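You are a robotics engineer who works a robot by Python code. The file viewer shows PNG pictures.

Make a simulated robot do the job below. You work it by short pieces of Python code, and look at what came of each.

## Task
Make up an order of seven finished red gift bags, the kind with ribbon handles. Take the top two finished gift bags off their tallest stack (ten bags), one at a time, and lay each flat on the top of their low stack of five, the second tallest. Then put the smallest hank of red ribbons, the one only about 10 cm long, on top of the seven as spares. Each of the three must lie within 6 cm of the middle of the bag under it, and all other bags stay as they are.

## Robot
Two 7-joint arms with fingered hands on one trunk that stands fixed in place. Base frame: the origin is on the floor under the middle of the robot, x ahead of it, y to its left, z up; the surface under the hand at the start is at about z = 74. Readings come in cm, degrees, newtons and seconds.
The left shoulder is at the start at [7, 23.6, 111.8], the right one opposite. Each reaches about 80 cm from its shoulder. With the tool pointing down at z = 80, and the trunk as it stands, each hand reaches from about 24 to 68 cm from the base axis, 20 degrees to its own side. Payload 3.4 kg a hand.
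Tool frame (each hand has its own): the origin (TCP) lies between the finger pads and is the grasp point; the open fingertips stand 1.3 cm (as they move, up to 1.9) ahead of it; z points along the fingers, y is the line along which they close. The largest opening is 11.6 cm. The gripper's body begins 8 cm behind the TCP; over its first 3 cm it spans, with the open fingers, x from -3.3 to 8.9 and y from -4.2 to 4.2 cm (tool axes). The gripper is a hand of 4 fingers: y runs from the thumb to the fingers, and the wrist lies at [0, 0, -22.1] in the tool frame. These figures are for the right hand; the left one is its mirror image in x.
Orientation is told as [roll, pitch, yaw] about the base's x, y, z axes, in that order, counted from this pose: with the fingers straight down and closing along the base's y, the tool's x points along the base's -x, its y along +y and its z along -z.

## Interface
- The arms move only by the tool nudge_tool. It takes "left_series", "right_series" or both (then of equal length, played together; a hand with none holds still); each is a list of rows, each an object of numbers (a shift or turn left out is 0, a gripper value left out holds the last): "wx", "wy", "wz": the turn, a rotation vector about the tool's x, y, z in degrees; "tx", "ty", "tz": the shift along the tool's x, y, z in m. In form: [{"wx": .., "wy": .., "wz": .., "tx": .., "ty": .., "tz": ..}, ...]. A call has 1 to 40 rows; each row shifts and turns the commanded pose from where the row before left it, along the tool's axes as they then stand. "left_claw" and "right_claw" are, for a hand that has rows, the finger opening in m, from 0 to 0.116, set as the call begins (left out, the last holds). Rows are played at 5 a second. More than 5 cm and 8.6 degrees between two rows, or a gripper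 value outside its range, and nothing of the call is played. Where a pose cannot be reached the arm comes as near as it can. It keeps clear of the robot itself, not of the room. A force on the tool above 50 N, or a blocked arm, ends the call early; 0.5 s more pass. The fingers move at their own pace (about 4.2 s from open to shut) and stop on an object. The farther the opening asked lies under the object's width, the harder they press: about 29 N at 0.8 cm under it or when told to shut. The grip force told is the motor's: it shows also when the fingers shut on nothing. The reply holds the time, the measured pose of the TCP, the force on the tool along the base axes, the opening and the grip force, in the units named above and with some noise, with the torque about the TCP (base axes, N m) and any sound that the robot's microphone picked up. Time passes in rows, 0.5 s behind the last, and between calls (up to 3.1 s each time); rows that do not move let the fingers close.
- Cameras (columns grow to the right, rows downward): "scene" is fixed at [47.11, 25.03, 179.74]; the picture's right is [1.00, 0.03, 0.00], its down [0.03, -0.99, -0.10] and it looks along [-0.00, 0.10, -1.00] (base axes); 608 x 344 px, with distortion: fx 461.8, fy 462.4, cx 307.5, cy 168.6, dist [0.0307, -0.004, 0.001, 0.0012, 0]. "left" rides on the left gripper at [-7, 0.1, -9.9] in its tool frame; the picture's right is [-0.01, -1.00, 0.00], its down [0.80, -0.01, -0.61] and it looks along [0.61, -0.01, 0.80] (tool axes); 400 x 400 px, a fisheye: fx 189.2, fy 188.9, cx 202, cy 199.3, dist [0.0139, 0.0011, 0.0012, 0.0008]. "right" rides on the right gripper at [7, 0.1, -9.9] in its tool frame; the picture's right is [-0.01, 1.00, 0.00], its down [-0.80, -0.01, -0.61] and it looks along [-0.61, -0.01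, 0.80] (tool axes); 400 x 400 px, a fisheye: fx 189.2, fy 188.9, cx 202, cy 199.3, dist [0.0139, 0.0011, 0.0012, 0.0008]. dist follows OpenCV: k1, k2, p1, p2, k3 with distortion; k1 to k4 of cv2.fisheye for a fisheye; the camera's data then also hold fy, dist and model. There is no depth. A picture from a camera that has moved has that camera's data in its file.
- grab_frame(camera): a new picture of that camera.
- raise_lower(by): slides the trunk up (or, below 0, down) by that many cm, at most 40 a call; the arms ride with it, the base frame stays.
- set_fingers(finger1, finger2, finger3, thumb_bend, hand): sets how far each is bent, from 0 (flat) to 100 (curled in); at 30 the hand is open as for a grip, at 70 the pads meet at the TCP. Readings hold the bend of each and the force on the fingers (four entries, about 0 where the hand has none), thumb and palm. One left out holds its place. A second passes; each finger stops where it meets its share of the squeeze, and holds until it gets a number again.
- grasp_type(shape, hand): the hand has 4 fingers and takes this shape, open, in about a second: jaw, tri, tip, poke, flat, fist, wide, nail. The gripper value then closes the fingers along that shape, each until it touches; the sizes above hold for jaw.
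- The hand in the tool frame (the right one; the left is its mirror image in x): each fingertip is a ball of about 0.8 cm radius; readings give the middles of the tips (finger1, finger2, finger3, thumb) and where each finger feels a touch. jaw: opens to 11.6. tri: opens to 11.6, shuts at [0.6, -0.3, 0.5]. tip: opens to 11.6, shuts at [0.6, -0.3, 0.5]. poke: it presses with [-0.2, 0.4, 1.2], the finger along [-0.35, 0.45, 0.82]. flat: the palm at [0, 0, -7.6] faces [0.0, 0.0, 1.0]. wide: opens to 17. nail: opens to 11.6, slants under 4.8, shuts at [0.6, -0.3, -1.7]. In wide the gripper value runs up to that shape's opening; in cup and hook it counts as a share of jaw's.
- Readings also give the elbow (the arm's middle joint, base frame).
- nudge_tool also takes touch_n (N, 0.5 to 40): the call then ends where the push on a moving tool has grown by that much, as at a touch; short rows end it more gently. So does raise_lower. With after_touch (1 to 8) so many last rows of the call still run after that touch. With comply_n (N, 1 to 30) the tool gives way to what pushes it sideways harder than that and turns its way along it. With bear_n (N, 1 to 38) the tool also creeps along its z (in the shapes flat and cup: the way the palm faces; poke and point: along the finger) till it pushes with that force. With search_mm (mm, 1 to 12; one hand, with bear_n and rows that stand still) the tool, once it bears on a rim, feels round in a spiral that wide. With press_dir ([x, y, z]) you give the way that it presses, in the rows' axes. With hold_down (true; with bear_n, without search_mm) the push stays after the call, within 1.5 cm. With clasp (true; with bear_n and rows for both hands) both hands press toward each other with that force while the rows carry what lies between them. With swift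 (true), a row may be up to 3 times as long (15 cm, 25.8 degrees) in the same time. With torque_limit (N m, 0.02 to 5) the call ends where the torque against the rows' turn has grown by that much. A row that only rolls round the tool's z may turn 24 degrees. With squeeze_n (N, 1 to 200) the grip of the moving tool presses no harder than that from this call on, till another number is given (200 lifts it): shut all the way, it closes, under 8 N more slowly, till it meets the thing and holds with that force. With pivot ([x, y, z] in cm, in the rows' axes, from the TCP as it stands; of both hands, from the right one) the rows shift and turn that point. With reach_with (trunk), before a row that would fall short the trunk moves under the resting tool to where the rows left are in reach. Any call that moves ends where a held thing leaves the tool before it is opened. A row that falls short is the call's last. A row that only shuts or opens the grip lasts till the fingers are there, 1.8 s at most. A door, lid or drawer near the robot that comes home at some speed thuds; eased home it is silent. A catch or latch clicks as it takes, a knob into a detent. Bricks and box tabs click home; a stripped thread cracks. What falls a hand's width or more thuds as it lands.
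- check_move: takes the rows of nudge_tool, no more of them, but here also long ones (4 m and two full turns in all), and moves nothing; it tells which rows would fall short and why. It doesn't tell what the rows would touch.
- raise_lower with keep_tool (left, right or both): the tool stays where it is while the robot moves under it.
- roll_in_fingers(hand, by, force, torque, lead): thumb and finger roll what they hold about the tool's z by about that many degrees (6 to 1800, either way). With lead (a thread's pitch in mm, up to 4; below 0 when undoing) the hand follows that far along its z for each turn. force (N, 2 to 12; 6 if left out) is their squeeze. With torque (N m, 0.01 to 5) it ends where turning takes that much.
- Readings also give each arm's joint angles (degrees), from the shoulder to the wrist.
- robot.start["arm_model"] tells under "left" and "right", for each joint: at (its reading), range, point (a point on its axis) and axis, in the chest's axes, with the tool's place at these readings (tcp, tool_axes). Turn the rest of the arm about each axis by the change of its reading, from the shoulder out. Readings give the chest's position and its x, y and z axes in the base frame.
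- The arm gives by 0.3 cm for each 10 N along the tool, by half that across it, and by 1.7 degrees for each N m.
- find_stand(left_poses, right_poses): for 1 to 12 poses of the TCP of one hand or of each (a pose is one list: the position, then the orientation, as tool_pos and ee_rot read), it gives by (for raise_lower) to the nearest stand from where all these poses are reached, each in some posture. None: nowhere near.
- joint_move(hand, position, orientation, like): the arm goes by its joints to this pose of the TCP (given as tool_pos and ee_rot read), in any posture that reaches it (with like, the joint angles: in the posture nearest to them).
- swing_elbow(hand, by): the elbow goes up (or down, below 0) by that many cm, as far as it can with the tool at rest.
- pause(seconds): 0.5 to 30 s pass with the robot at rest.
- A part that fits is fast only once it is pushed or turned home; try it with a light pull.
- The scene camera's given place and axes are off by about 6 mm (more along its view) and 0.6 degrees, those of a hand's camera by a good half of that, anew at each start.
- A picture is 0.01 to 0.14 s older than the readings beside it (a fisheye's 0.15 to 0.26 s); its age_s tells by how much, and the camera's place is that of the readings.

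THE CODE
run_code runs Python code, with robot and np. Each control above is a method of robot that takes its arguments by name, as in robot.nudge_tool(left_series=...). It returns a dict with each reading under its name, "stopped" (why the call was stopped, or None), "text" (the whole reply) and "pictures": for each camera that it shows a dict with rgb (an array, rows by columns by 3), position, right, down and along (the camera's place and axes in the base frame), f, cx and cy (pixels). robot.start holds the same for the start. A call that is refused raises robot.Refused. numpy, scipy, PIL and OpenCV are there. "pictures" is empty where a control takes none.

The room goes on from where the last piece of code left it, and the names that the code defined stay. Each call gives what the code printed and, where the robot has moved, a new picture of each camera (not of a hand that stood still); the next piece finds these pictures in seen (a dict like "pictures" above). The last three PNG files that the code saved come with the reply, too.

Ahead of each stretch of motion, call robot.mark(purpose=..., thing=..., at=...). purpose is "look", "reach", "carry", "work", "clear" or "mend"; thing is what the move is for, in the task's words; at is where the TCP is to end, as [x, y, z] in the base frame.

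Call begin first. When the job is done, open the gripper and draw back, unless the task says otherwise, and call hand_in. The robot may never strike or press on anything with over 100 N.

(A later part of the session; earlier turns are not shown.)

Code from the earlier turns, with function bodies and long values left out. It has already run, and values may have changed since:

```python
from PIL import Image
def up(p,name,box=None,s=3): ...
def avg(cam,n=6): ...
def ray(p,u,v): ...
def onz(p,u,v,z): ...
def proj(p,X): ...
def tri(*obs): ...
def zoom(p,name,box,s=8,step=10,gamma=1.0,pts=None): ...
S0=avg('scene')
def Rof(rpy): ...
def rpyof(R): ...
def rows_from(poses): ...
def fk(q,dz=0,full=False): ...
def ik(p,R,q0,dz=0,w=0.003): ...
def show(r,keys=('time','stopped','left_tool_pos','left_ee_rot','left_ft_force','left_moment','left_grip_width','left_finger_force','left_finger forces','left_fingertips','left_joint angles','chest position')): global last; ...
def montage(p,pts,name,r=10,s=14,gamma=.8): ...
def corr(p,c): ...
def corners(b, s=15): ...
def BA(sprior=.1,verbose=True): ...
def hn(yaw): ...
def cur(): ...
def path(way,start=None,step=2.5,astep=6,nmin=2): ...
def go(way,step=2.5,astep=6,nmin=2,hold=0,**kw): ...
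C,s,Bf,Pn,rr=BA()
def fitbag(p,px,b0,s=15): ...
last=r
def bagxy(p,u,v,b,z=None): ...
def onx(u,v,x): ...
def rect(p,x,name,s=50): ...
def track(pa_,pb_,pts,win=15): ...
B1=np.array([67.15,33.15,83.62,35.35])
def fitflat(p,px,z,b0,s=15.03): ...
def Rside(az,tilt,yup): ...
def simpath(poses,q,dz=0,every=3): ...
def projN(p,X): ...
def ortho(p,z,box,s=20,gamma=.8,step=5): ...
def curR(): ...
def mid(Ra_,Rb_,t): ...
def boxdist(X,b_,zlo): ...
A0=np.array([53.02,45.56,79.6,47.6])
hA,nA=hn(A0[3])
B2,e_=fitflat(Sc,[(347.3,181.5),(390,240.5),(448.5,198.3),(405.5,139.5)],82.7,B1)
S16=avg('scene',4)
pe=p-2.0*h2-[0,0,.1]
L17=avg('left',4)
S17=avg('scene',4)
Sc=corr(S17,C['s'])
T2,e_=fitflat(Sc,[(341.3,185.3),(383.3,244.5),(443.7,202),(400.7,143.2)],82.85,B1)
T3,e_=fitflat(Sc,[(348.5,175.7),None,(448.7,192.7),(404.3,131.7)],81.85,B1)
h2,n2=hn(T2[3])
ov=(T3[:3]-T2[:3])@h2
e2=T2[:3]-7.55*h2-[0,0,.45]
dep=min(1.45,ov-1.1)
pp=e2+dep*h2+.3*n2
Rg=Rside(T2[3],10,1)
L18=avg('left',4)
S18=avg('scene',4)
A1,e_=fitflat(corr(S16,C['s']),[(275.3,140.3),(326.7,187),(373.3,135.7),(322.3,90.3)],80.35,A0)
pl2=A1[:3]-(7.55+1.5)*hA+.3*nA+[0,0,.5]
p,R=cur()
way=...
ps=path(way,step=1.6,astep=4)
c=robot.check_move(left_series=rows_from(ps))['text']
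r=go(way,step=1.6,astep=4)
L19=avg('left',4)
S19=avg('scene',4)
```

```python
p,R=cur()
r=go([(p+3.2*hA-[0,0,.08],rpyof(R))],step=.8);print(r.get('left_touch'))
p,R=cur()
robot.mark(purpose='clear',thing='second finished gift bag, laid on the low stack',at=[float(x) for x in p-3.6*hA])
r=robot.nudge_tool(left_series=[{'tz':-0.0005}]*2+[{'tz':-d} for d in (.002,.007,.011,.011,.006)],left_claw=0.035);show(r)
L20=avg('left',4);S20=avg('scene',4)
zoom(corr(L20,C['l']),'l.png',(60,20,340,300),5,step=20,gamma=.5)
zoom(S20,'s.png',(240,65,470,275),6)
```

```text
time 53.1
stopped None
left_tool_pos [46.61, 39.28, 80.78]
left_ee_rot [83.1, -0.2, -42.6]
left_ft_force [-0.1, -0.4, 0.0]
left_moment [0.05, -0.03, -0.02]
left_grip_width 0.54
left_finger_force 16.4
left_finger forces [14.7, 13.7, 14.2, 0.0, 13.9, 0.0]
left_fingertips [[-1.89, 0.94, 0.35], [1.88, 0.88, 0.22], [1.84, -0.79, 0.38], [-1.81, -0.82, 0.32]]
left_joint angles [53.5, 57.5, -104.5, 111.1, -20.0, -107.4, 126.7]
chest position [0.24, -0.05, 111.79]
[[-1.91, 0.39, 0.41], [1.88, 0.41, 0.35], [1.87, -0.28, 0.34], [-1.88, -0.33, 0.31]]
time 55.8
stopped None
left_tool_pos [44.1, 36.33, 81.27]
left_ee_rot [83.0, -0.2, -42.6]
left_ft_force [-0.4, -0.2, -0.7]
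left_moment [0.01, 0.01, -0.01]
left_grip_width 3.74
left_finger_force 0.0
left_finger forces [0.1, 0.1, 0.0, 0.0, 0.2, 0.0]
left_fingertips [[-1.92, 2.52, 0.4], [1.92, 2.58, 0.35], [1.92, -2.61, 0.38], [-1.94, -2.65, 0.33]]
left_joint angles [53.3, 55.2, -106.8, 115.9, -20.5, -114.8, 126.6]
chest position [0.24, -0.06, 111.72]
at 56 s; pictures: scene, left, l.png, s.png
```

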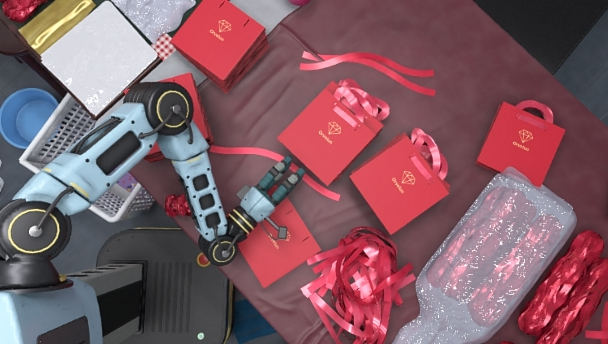

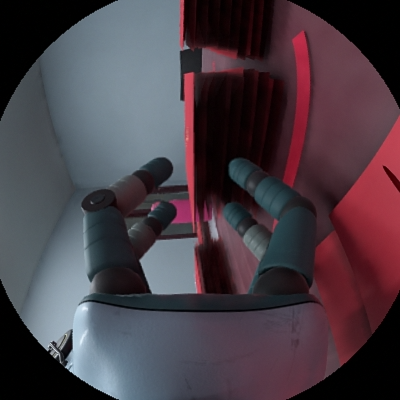

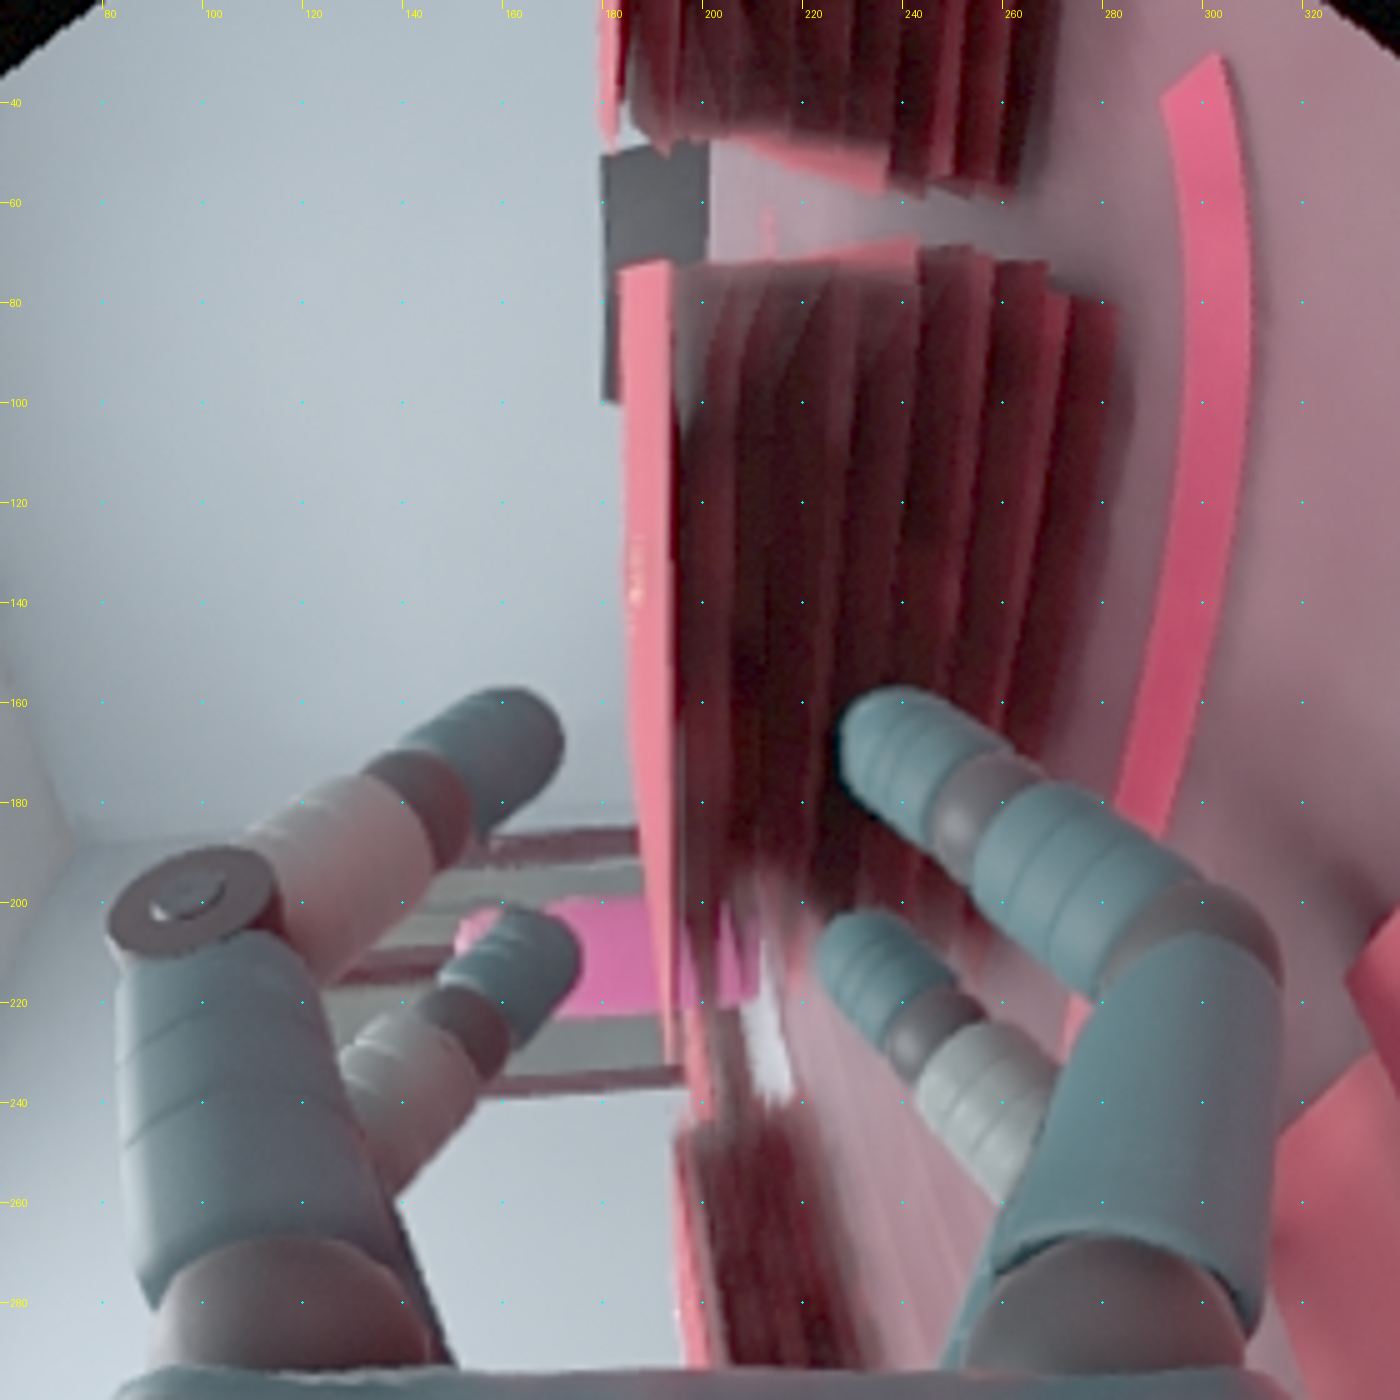

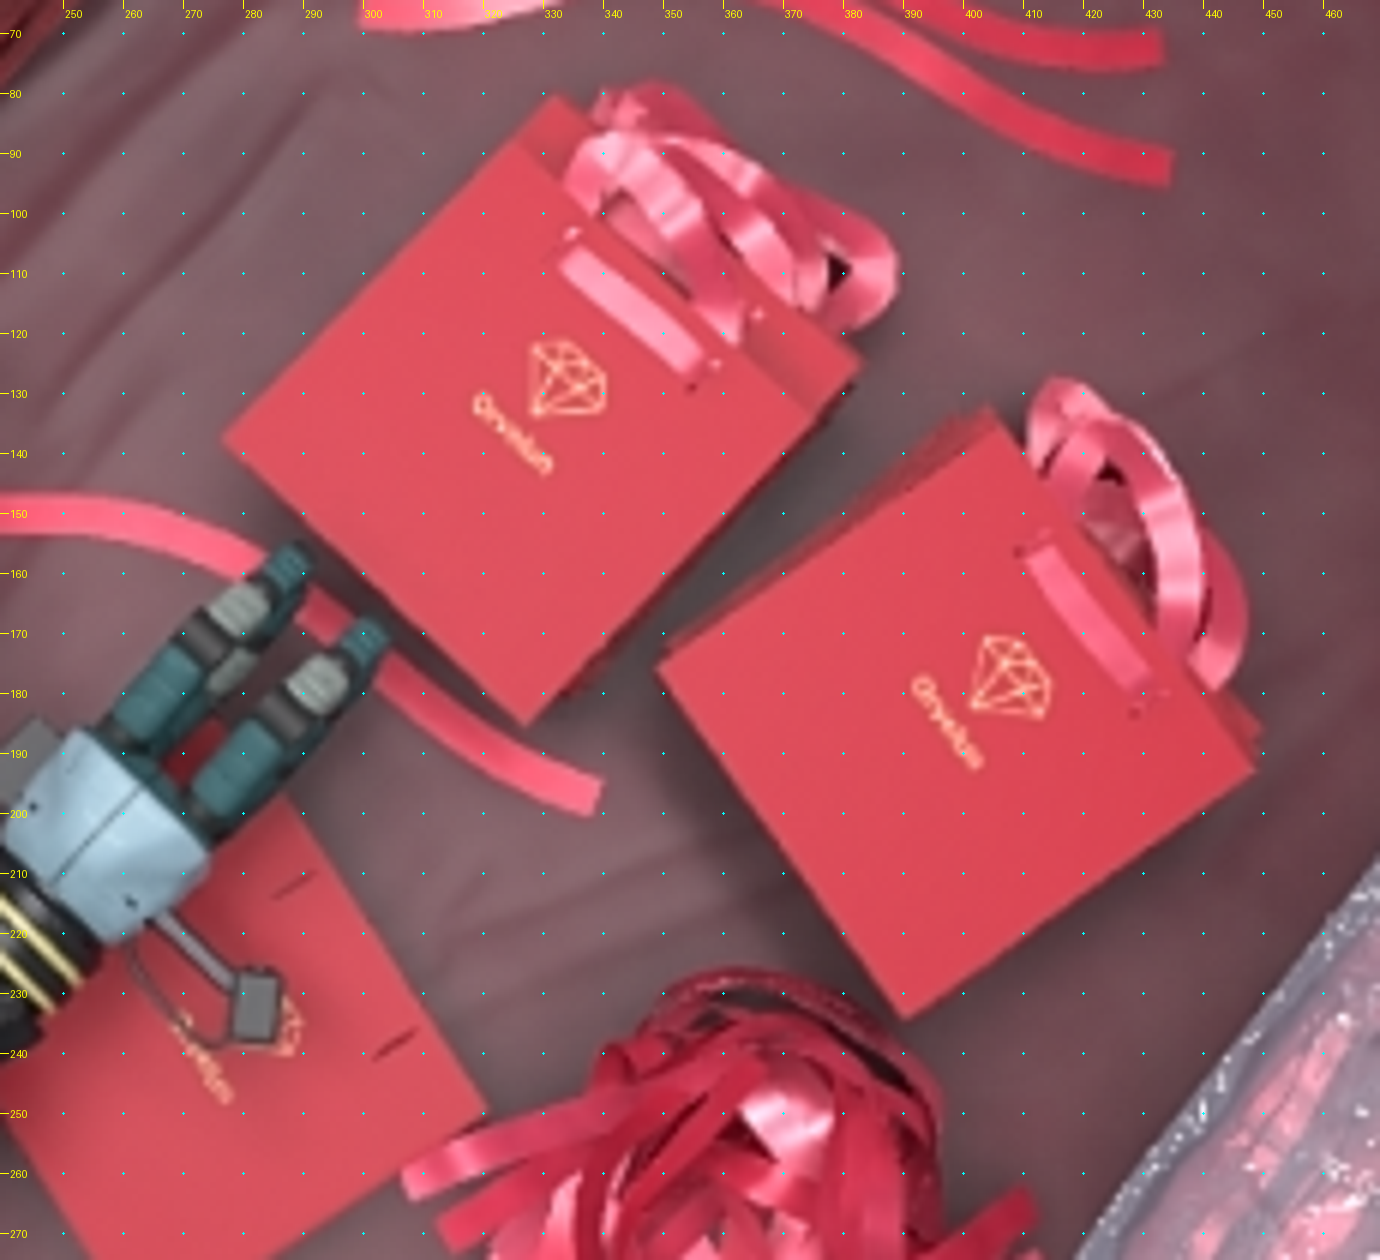

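```python
Sc=corr(S20,C['s'])
A2,e_=fitflat(Sc,[(276,137.7),(327,185.7),(375.3,133.7),(324.3,87.7)],81.3,A0);print(A2,e_)
A1,e_=fitflat(Sc,[None,None,(383,125.7),(332.3,79.8)],80.35,A0);print(A1,e_)
S0c=corr(S0,C['s'])
print([onz(S0c,*q,76).round(1) for q in ((165,205.3),(212.5,202.5),(190,192.5),(190,215.5))])
Rh=Rof([0,0,5]);p,R=cur();qn=np.array(last['left_joint angles'])
for dz in (10,14,18):
    print('dz',dz)
    p1=p+[0,0,dz]
    way=[([34,32,90],mid(R,Rh,.6)),([24,29.3,85],rpyof(Rh)),([21.2,29,80],rpyof(Rh)),([21.1,29,76.2],rpyof(Rh)),([23,29,82],rpyof(Rh)),([35,34,88],[0,0,5]),([51,43.6,86],[0,0,5])]
    ps=path(way,start=(p1,R),step=4,astep=9)
    simpath(ps,qn,dz,every=2)
```

```text
[51.06 43.52 81.3  47.41] [ 0.1 -0.2  0.4 -0.3 -0.1  0.7 -0.4 -0.1]
[52.92 45.59 80.35 47.5 ] [ 0.1  0.1 -0.1 -0.1]
[array([15.7, 28.5, 76. ]), array([26.2, 29.2, 76. ]), array([21.1, 31.4, 76. ]), array([21.3, 26.3, 76. ])]
dz 10
0 [44.1 36.3 91.3] [  53.   55. -107.  115.  -20. -114.  127.] 0.0 el [ 21.  44. 110.] wr [29. 20. 94.]
2 [43.2 35.8 91.2] [  53.   56. -103.  119.  -14. -115.  128.] 0.0 el [ 21.  45. 111.] wr [29. 19. 96.]
4 [41.6 35.  91.1] [  45.   58.  -91.  124.   -9. -115.  127.] 0.0 el [ 19.  45. 110.] wr [29. 19. 99.]
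6 [39.5 34.1 90.9] [  29.   58.  -69.  130.   -4. -115.  124.] 0.02 el [ 16.  45. 108.] wr [ 29.  18. 103.]
8 [36.8 33.  90.5] [  30.   62.  -65.  135.   13. -114.  134.] 0.0 el [ 16.  47. 109.] wr [ 29.  19. 106.]
10 [33.4 31.8 89.9] [  26.   68.  -57.  140.   31. -108.  143.] 0.0 el [ 14.  48. 111.] wr [ 28.  21. 109.]
12 [28.9 30.4 88.2] [ 21.  79. -53. 144.  47. -92. 152.] 0.29 el [ 11.  50. 116.] wr [ 27.  25. 109.]
13 [26.4 29.8 86.9] [ 18.  86. -53. 144.  53. -80. 154.] 0.65 el [ 10.  51. 118.] wr [ 26.  27. 108.]
14 [24.2 29.3 85.1] [ 16.  93. -56. 144.  57. -65. 154.] 0.29 el [  9.  51. 121.] wr [ 24.  29. 107.]
16 [21.1 29.  77.8] [  8.  86. -64. 137.  40. -59. 160.] 0.0 el [  9.  51. 117.] wr [ 21.  29. 100.]
18 [22.8 29.  81.7] [ 12.  90. -60. 142.  48. -62. 157.] 0.0 el [  9.  51. 120.] wr [ 23.  29. 104.]
20 [28.1 30.7 86. ] [ 20.  91. -53. 138.  65. -68. 147.] 0.0 el [  9.  51. 121.] wr [ 28.  31. 108.]
22 [34.7 33.9 88. ] [ 26.  85. -47. 125.  73. -75. 135.] 0.0 el [ 11.  51. 119.] wr [ 35.  34. 110.]
24 [40.  36.6 87.9] [ 31.  76. -46. 111.  74. -81. 126.] 0.0 el [ 13.  50. 116.] wr [ 40.  37. 110.]
26 [44.6 39.4 87.6] [ 37.  68. -46.  97.  72. -85. 117.] 0.0 el [ 16.  48. 113.] wr [ 45.  39. 110.]
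28 [48.3 41.8 86.8] [ 42.  61. -47.  83.  69. -86. 109.] 0.0 el [ 18.  47. 112.] wr [ 48.  42. 109.]
30 [51.  43.6 86. ] [ 46.  56. -48.  71.  67. -86. 103.] 0.0 el [ 21.  45. 111.] wr [ 51.  44. 108.]
dz 14
0 [44.1 36.3 95.3] [  53.   55. -107.  115.  -20. -114.  127.] 0.0 el [ 21.  44. 114.] wr [29. 20. 98.]
2 [43.2 35.8 94.8] [  52.   55. -103.  118.  -14. -115.  129.] 0.0 el [ 21.  45. 114.] wr [ 29.  19. 100.]
4 [41.6 35.  94. ] [  51.   56.  -98.  122.   -6. -115.  132.] 0.0 el [ 20.  45. 114.] wr [ 29.  19. 102.]
6 [39.5 34.1 92.8] [  49.   59.  -93.  127.    5. -113.  137.] 0.0 el [ 19.  45. 115.] wr [ 29.  18. 105.]
8 [36.8 33.  91.4] [  46.   62.  -87.  131.   17. -109.  144.] 0.0 el [ 18.  46. 115.] wr [ 29.  19. 107.]
10 [33.4 31.8 89.7] [ 44.  69. -82. 135.  30. -99. 151.] 0.0 el [ 16.  48. 117.] wr [ 28.  21. 109.]
12 [28.9 30.4 87.9] [ 40.  78. -81. 139.  41. -85. 156.] 0.0 el [ 13.  50. 120.] wr [ 26.  25. 109.]
14 [24.2 29.3 85.1] [ 36.  88. -83. 139.  49. -63. 156.] 0.0 el [  9.  51. 123.] wr [ 24.  29. 107.]
16 [21.1 29.  77.8] [ 29.  80. -90. 129.  36. -55. 162.] 0.0 el [ 11.  50. 119.] wr [ 21.  29. 100.]
18 [22.8 29.  81.7] [ 32.  84. -87. 135.  43. -59. 159.] 0.0 el [ 10.  51. 121.] wr [ 23.  29. 104.]
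20 [28.1 30.7 86. ] [ 40.  86. -80. 133.  59. -64. 149.] 0.0 el [ 10.  51. 123.] wr [ 28.  31. 108.]
22 [34.7 33.9 88. ] [ 46.  83. -74. 121.  70. -69. 137.] 0.0 el [ 12.  50. 122.] wr [ 35.  34. 110.]
24 [40.  36.6 87.9] [ 49.  76. -72. 107.  74. -71. 127.] 0.0 el [ 14.  50. 120.] wr [ 40.  37. 110.]
26 [44.6 39.4 87.6] [ 52.  70. -71.  93.  76. -73. 118.] 0.0 el [ 17.  48. 119.] wr [ 45.  39. 110.]
28 [48.3 41.8 86.8] [ 54.  63. -71.  79.  77. -74. 110.] 0.0 el [ 20.  47. 118.] wr [ 48.  42. 109.]
30 [51.  43.6 86. ] [ 56.  57. -71.  66.  77. -74. 103.] 0.0 el [ 22.  45. 117.] wr [ 51.  44. 108.]
dz 18
0 [44.1 36.3 99.3] [  53.   55. -107.  115.  -20. -114.  127.] 0.0 el [ 21.  44. 118.] wr [ 29.  20. 102.]
2 [43.2 35.8 98. ] [  52.   55. -104.  117.  -15. -114.  129.] 0.0 el [ 21.  44. 118.] wr [ 29.  19. 103.]
4 [41.6 35.  96.3] [  49.   55.  -99.  119.   -7. -113.  134.] 0.0 el [ 20.  44. 118.] wr [ 29.  19. 104.]
6 [39.5 34.1 94.2] [  47.   56.  -94.  122.    3. -111.  139.] 0.0 el [ 20.  45. 118.] wr [ 29.  18. 106.]
8 [36.8 33.  92. ] [  44.   60.  -89.  126.   14. -105.  146.] 0.0 el [ 18.  46. 118.] wr [ 29.  19. 107.]
10 [33.4 31.8 89.6] [ 40.  65. -85. 129.  25. -95. 152.] 0.0 el [ 16.  47. 119.] wr [ 28.  21. 109.]
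12 [28.9 30.4 87.8] [ 37.  74. -83. 133.  35. -81. 157.] 0.0 el [ 13.  49. 122.] wr [ 26.  25. 109.]
14 [24.2 29.3 85.1] [ 32.  82. -85. 132.  44. -60. 157.] 0.0 el [ 11.  50. 125.] wr [ 24.  29. 107.]
16 [21.1 29.  77.8] [ 25.  74. -90. 121.  33. -52. 163.] 0.0 el [ 11.  49. 121.] wr [ 21.  29. 100.]
18 [22.8 29.  81.7] [ 29.  79. -87. 127.  39. -56. 160.] 0.0 el [ 11.  50. 123.] wr [ 23.  29. 104.]
20 [28.1 30.7 86. ] [ 36.  81. -82. 127.  54. -61. 150.] 0.0 el [ 11.  50. 125.] wr [ 28.  31. 108.]
22 [34.7 33.9 88. ] [ 42.  79. -77. 116.  66. -65. 137.] 0.0 el [ 13.  50. 124.] wr [ 35.  34. 110.]
24 [40.  36.6 87.9] [ 46.  73. -74. 103.  71. -67. 127.] 0.0 el [ 15.  49. 123.] wr [ 40.  37. 110.]
26 [44.6 39.4 87.6] [ 49.  66. -73.  88.  74. -69. 117.] 0.0 el [ 18.  48. 122.] wr [ 45.  39. 110.]
28 [48.3 41.8 86.8] [ 51.  59. -72.  73.  76. -69. 109.] 0.0 el [ 20.  46. 120.] wr [ 48.  42. 109.]
30 [51.  43.6 86. ] [ 54.  52. -72.  59.  77. -69. 101.] 0.0 el [ 23.  44. 119.] wr [ 51.  44. 108.]
at 56 s; pictures: none, as the robot has not moved
```

```python
robot.mark(purpose='reach',thing='smallest hank of red ribbons',at=[21.1,28.9,76.2])
r=robot.raise_lower(by=15);show(r,('time','stopped','left_tool_pos','left_ft_force','left_joint angles','chest position'))
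p,R=cur();Rh=Rof([0,0,4])
way=[([34,32,90.5],mid(R,Rh,.6)),([23.5,29.2,85.3],mid(R,Rh,.97)),([21.3,28.9,82.0],rpyof(Rh))]
ps=path(way,step=2.8,astep=7.5)
c=robot.check_move(left_series=rows_from(ps))['text'];print(len(ps),c)
if c.startswith('every'):
    r=go(way,step=2.8,astep=7.5,left_claw=0.078,hold=1)
    L21=avg('left',4);S21=avg('scene',4)
    zoom(corr(L21,C['l']),'l.png',(80,40,320,280),6,step=20,gamma=.6,pts=[[21,28.85,76],[15.7,28.5,76],[26.2,29.2,76],[21.1,31.4,76],[21.3,26.3,76]])
```

```text
time 58.1
stopped None
left_tool_pos [44.14, 36.47, 96.13]
left_ft_force [0.1, 1.0, 0.1]
left_joint angles [52.9, 55.2, -106.7, 115.6, -20.7, -114.8, 126.7]
chest position [0.27, 0.14, 126.82]
19 every row is in reach
left fingertips at the last pose, as now bent (base frame): [[22.9, 31.4, 81.8], [19.1, 31.1, 81.8], [19.5, 26.0, 81.8], [23.3, 26.2, 81.8]]
time 62.3
stopped None
left_tool_pos [21.26, 28.86, 82.2]
left_ee_rot [-0.1, 0.2, 3.8]
left_ft_force [1.4, 0.7, 0.1]
left_moment [0.03, 0.03, 0.0]
left_grip_width 7.7
left_finger_force 0.2
left_finger forces [0.0, 0.0, 0.1, 0.0, 0.0, 0.0]
left_fingertips [[-1.94, 4.63, 0.41], [1.9, 4.65, 0.44], [1.89, -4.72, 0.35], [-1.9, -4.69, 0.4]]
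left_joint angles [26.1, 84.8, -84.0, 136.1, 38.8, -58.3, 160.3]
chest position [0.24, 0.18, 126.82]
at 62 s; pictures: scene, right, left, l.png
```

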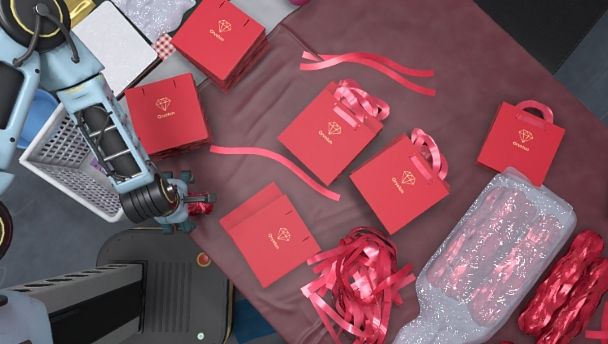

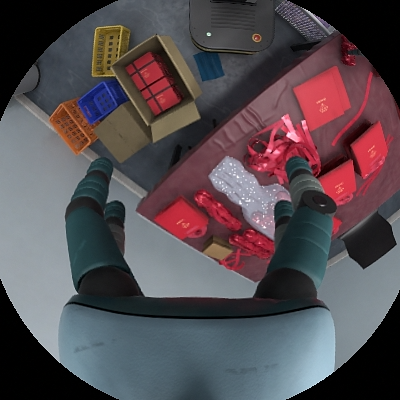

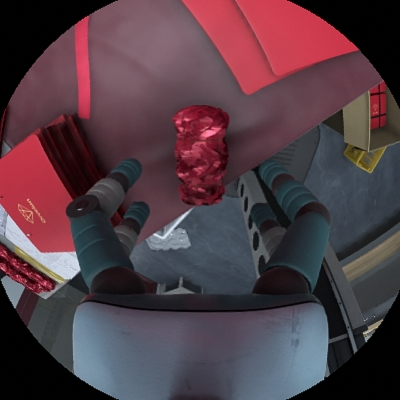

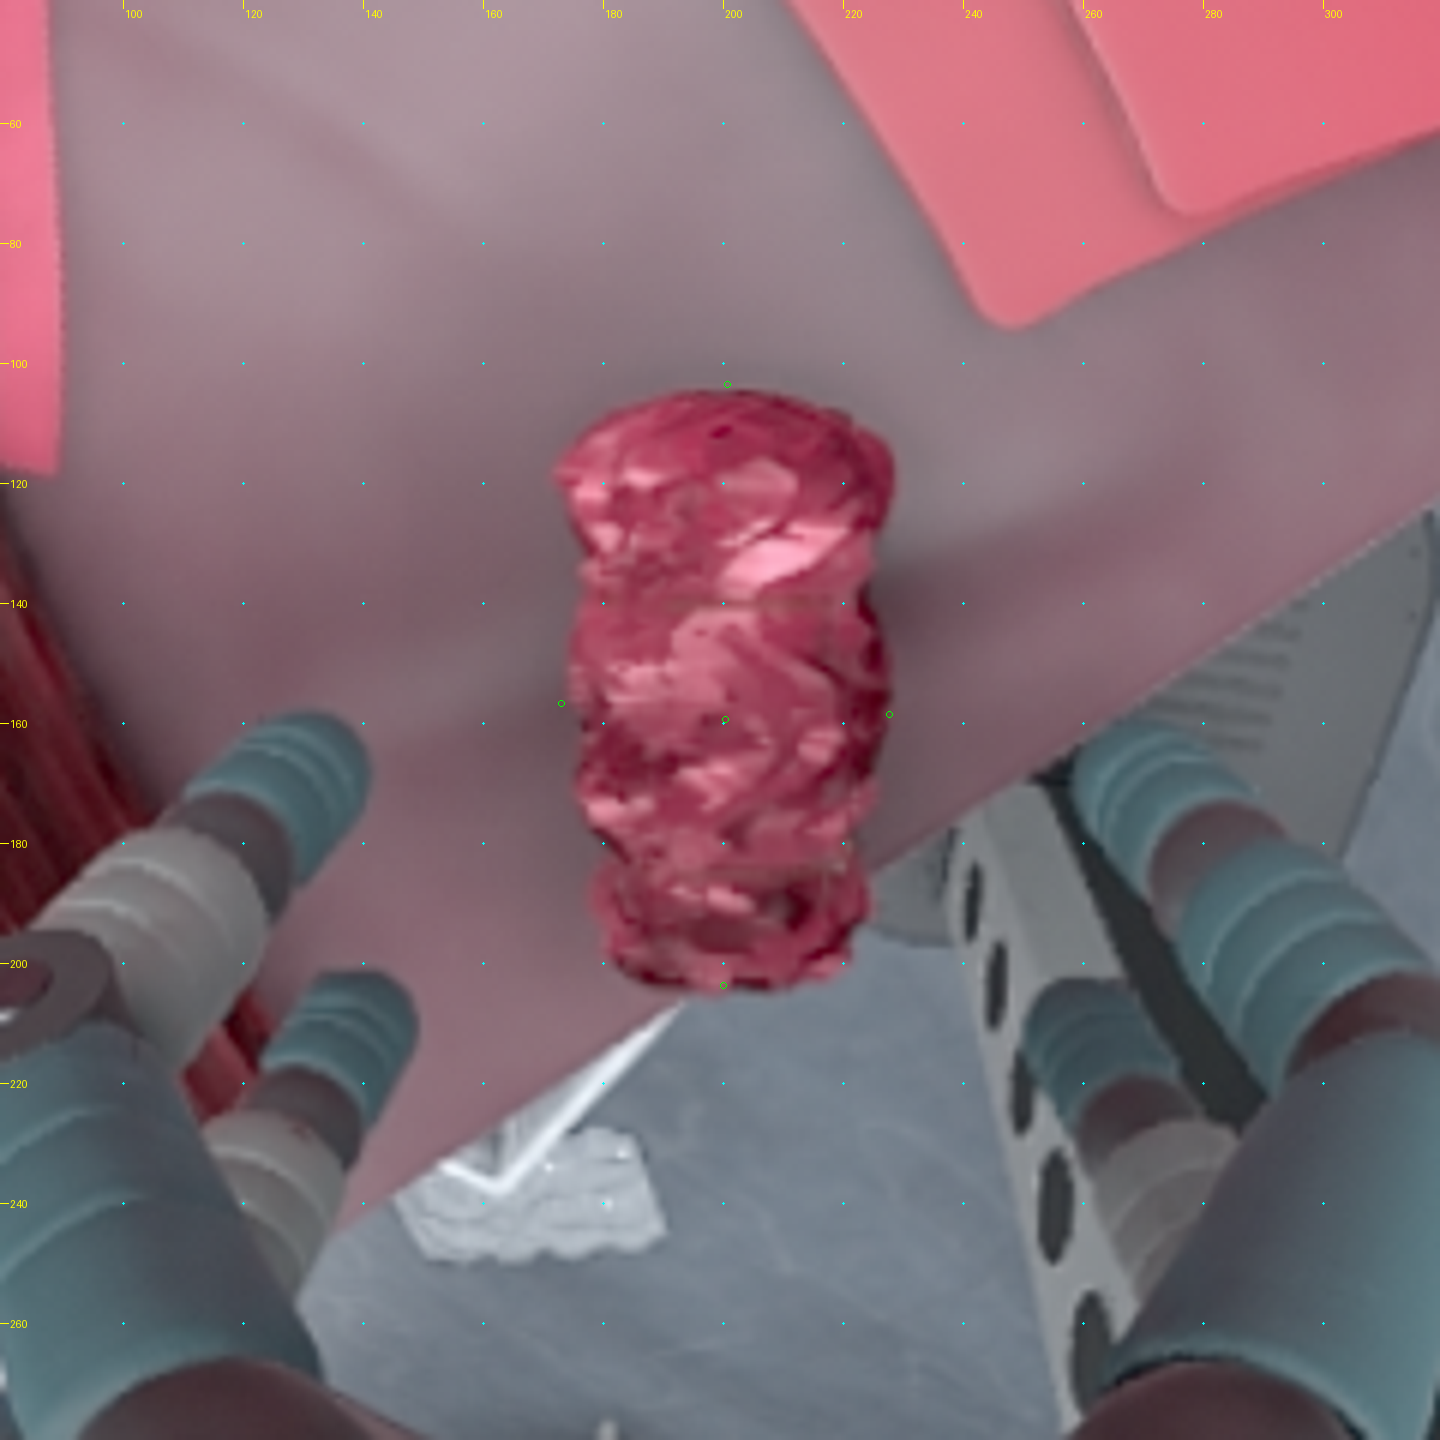

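```python
r=go([([21.0,28.82,75.95],rpyof(Rh))],step=1.5)
r=robot.nudge_tool(left_series=[{'tx':0.0}]*4,left_claw=0.02,squeeze_n=10);show(r);print(r.get('left_touch'),r.get('left_mean force'))
L22=avg('left',4)
zoom(corr(L22,C['l']),'l.png',(80,60,320,300),5,step=20,gamma=.6)
```

```text
time 63.9
stopped None
left_tool_pos [20.92, 28.78, 76.07]
left_ee_rot [0.0, 0.3, 4.3]
left_ft_force [0.3, 0.5, -0.1]
left_moment [-0.01, 0.0, 0.05]
left_grip_width 7.7
left_finger_force 0.1
left_finger forces [0.0, 0.1, 0.0, 0.0, 0.0, 0.1]
left_fingertips [[-1.94, 4.63, 0.41], [1.9, 4.65, 0.44], [1.89, -4.72, 0.35], [-1.9, -4.69, 0.4]]
left_joint angles [22.0, 75.9, -85.9, 124.1, 33.3, -53.5, 161.9]
chest position [0.24, 0.18, 126.82]
time 65.6
stopped None
left_tool_pos [20.93, 28.79, 76.05]
left_ee_rot [0.0, 0.3, 4.3]
left_ft_force [-0.4, 0.4, -0.3]
left_moment [-0.03, 0.0, 0.02]
left_grip_width 3.78
left_finger_force 10.1
left_finger forces [8.4, 7.8, 7.9, 0.1, 8.3, 0.0]
left_fingertips [[-1.87, 2.77, 0.41], [1.89, 2.65, 0.45], [1.87, -2.6, 0.41], [-1.98, -2.57, 0.44]]
left_joint angles [22.0, 75.9, -85.9, 124.1, 33.2, -53.5, 162.0]
chest position [0.24, 0.18, 126.82]
[[-1.93, 2.14, 0.39], [1.82, 2.16, 0.39], [1.91, -2.13, 0.44], [-1.78, -1.97, 0.47]] [0.03, 0.05, 0.1]
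at 66 s; pictures: scene, left, l.png
```

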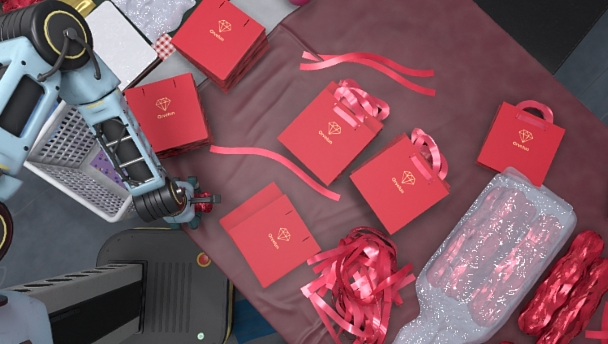

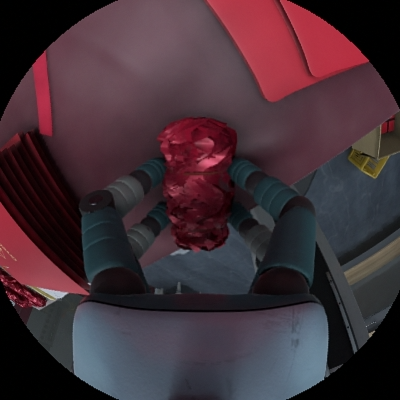

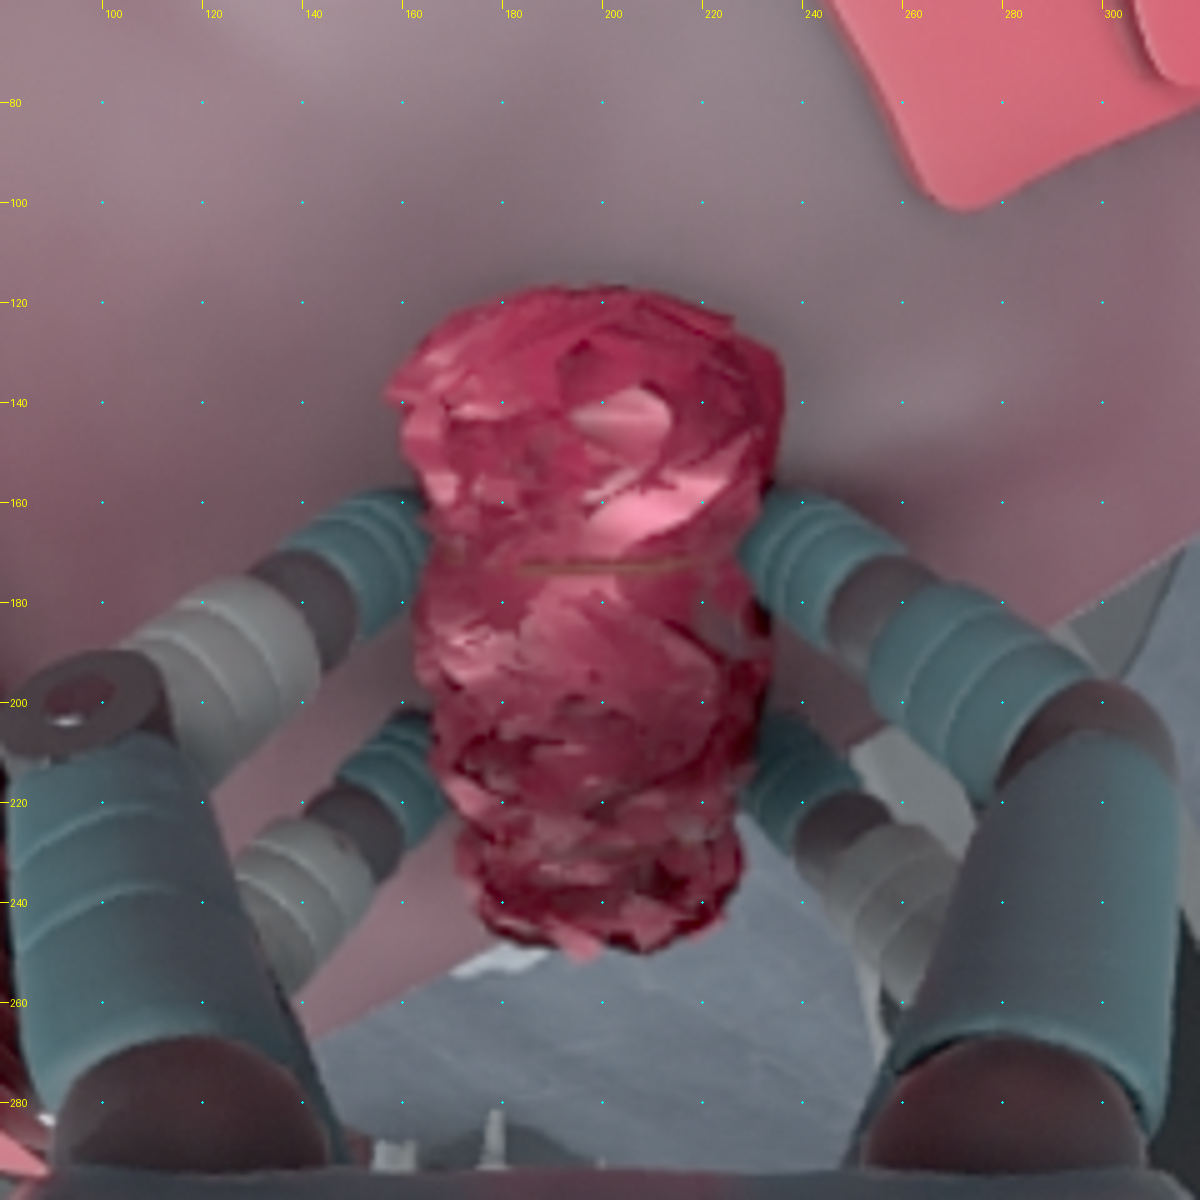

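```python
p,R=cur();tgt=np.array([51.4,43.9,83.1])
way=[(p+[.5,0,4.5],rpyof(R)),([31,32,86],[0,0,6]),([43,38.7,87.3],[0,0,9]),([51.0,43.6,86.0],[0,0,12]),(tgt+[0,0,.7],[0,0,12])]
ps=path(way,step=2.8,astep=7.5)
c=robot.check_move(left_series=rows_from(ps))['text'];print(len(ps),c)
assert c.startswith('every')
robot.mark(purpose='carry',thing='smallest hank of red ribbons onto the seven bags',at=[float(x) for x in tgt])
r=go(way,step=2.8,astep=7.5)
if r['stopped'] is None:
    d=r['left_tool_pos'][2]-82.95
    r=robot.nudge_tool(left_series=[{'tz':d/400}]*4,touch_n=2);show(r);print(r.get('left_touch'))
L23=avg('left',4);S23=avg('scene',4)
zoom(corr(L23,C['l']),'l.png',(40,20,360,320),4,step=20,gamma=.7,pts=corners(A2,s))
```

```text
21 every row is in reach
left fingertips at the last pose, as now bent (base frame): [[52.6, 46.9, 83.5], [48.9, 46.0, 83.5], [50.0, 40.8, 83.5], [53.7, 41.7, 83.5]]
time 70.3
stopped None
left_tool_pos [51.46, 43.72, 83.87]
left_ee_rot [0.1, -0.4, 11.7]
left_ft_force [0.6, 0.1, -0.8]
left_moment [-0.01, -0.02, 0.01]
left_grip_width 3.78
left_finger_force 10.5
left_finger forces [8.4, 7.8, 8.0, 0.0, 8.4, 0.0]
left_fingertips [[-1.87, 2.77, 0.41], [1.89, 2.65, 0.45], [1.87, -2.6, 0.41], [-1.98, -2.57, 0.44]]
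left_joint angles [52.0, 53.4, -67.4, 61.6, 74.4, -71.5, 108.0]
chest position [0.43, 0.15, 126.89]
time 71.7
stopped stopped in row 4 (left hand): the force on the tool changed by as much as was asked; the commanded pose now lies on the row's line, as far along as the tool got
left_tool_pos [51.37, 43.81, 83.27]
left_ee_rot [0.0, -0.3, 12.2]
left_ft_force [0.6, 0.6, -0.4]
left_moment [0.0, 0.0, 0.01]
left_grip_width 3.78
left_finger_force 9.7
left_finger forces [8.5, 8.0, 8.0, 0.1, 8.3, 0.1]
left_fingertips [[-1.87, 2.77, 0.41], [1.89, 2.65, 0.45], [1.87, -2.6, 0.41], [-1.98, -2.57, 0.44]]
left_joint angles [51.6, 52.7, -67.3, 60.5, 74.3, -70.9, 108.0]
chest position [0.44, 0.17, 126.89]
[[-1.94, 2.24, 0.37], [1.82, 2.12, 0.4], [1.93, -2.09, 0.39], [-1.76, -1.9, 0.46]]
at 72 s; pictures: scene, left, l.png
```

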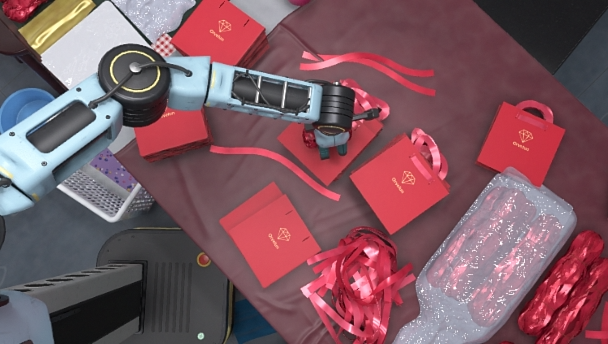

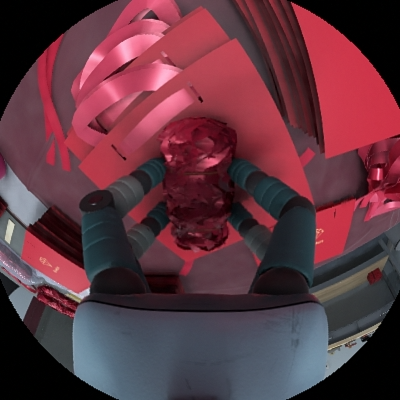

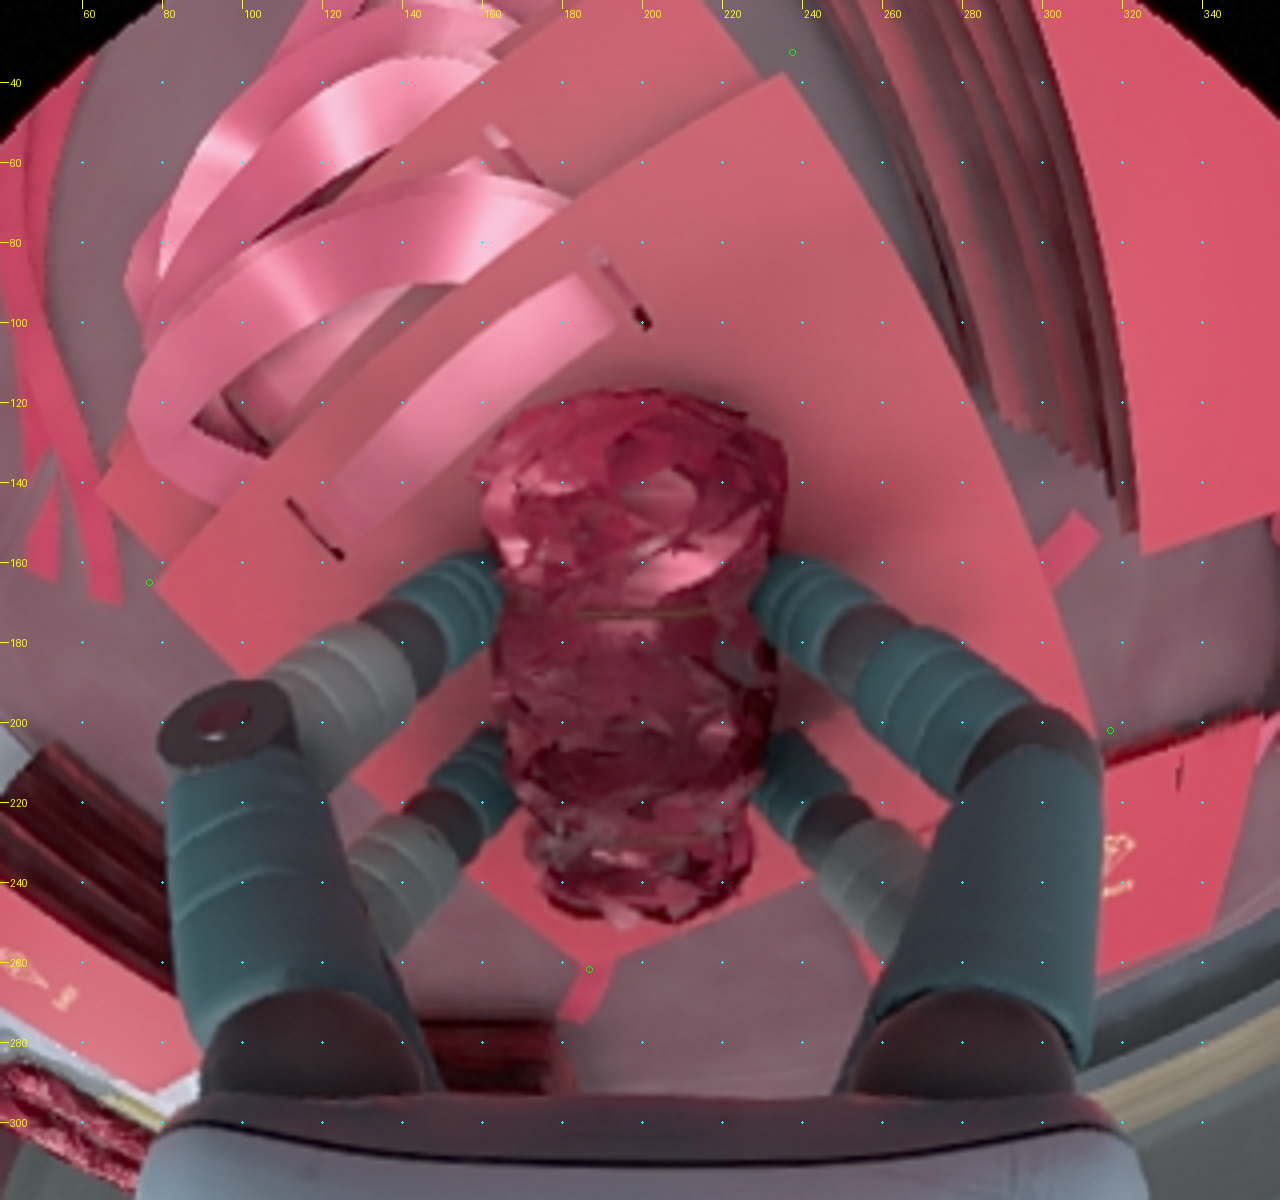

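```python
r=robot.nudge_tool(left_series=[{'tz':0.002}]);show(r,('time','stopped','left_tool_pos','left_ft_force'))
robot.mark(purpose='clear',thing='hank of red ribbons on the seven bags',at=[38.0,37.0,100.0])
r=robot.nudge_tool(left_series=[{'tx':0.0}],left_claw=0.08);show(r,('time','stopped','left_tool_pos','left_ft_force','left_grip_width','left_finger forces'))
p,R=cur()
r=go([(p+[0,0,6],rpyof(R)),([38,37,100],rpyof(R))],step=2.8)
L24=avg('left',4);S24=avg('scene',6);R24=avg('right',6)
zoom(S24,'s.png',(240,65,470,275),6)
zoom(R24,'r.png',(300,90,400,220),9,gamma=.7)
d=np.abs(S24['rgb']-S0['rgb']).max(-1)
o=Image.new('RGB',(1216,1376));o.paste(Image.fromarray(np.clip(d*4,0,255).astype(np.uint8)).resize((1216,688)).convert('RGB'),(0,0));o.paste(Image.fromarray(S24['rgb'].astype(np.uint8)).resize((1216,688),Image.BICUBIC),(0,688));o.save('m.png')
```

```text
time 72.4
stopped None
left_tool_pos [51.56, 43.82, 83.26]
left_ft_force [-0.8, -0.1, 2.4]
time 74.3
stopped None
left_tool_pos [51.36, 43.71, 83.12]
left_ft_force [0.1, -0.4, -0.1]
left_grip_width 8.0
left_finger forces [0.0, 0.1, 0.0, 0.0, 0.1, 0.0]
time 77.2
stopped None
left_tool_pos [38.01, 37.16, 100.06]
left_ee_rot [0.2, -0.5, 12.1]
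left_ft_force [-1.1, 0.6, 0.2]
left_moment [0.01, 0.01, 0.0]
left_grip_width 8.0
left_finger_force 0.0
left_finger forces [0.0, 0.1, 0.0, 0.0, 0.0, 0.0]
left_fingertips [[-1.88, 4.79, 0.5], [1.93, 4.81, 0.44], [1.88, -4.81, 0.51], [-1.94, -4.81, 0.52]]
left_joint angles [51.0, 87.8, -58.9, 120.8, 84.2, -83.6, 135.1]
chest position [0.25, 0.09, 126.78]
at 77 s; pictures: scene, left, s.png, r.png, m.png
```

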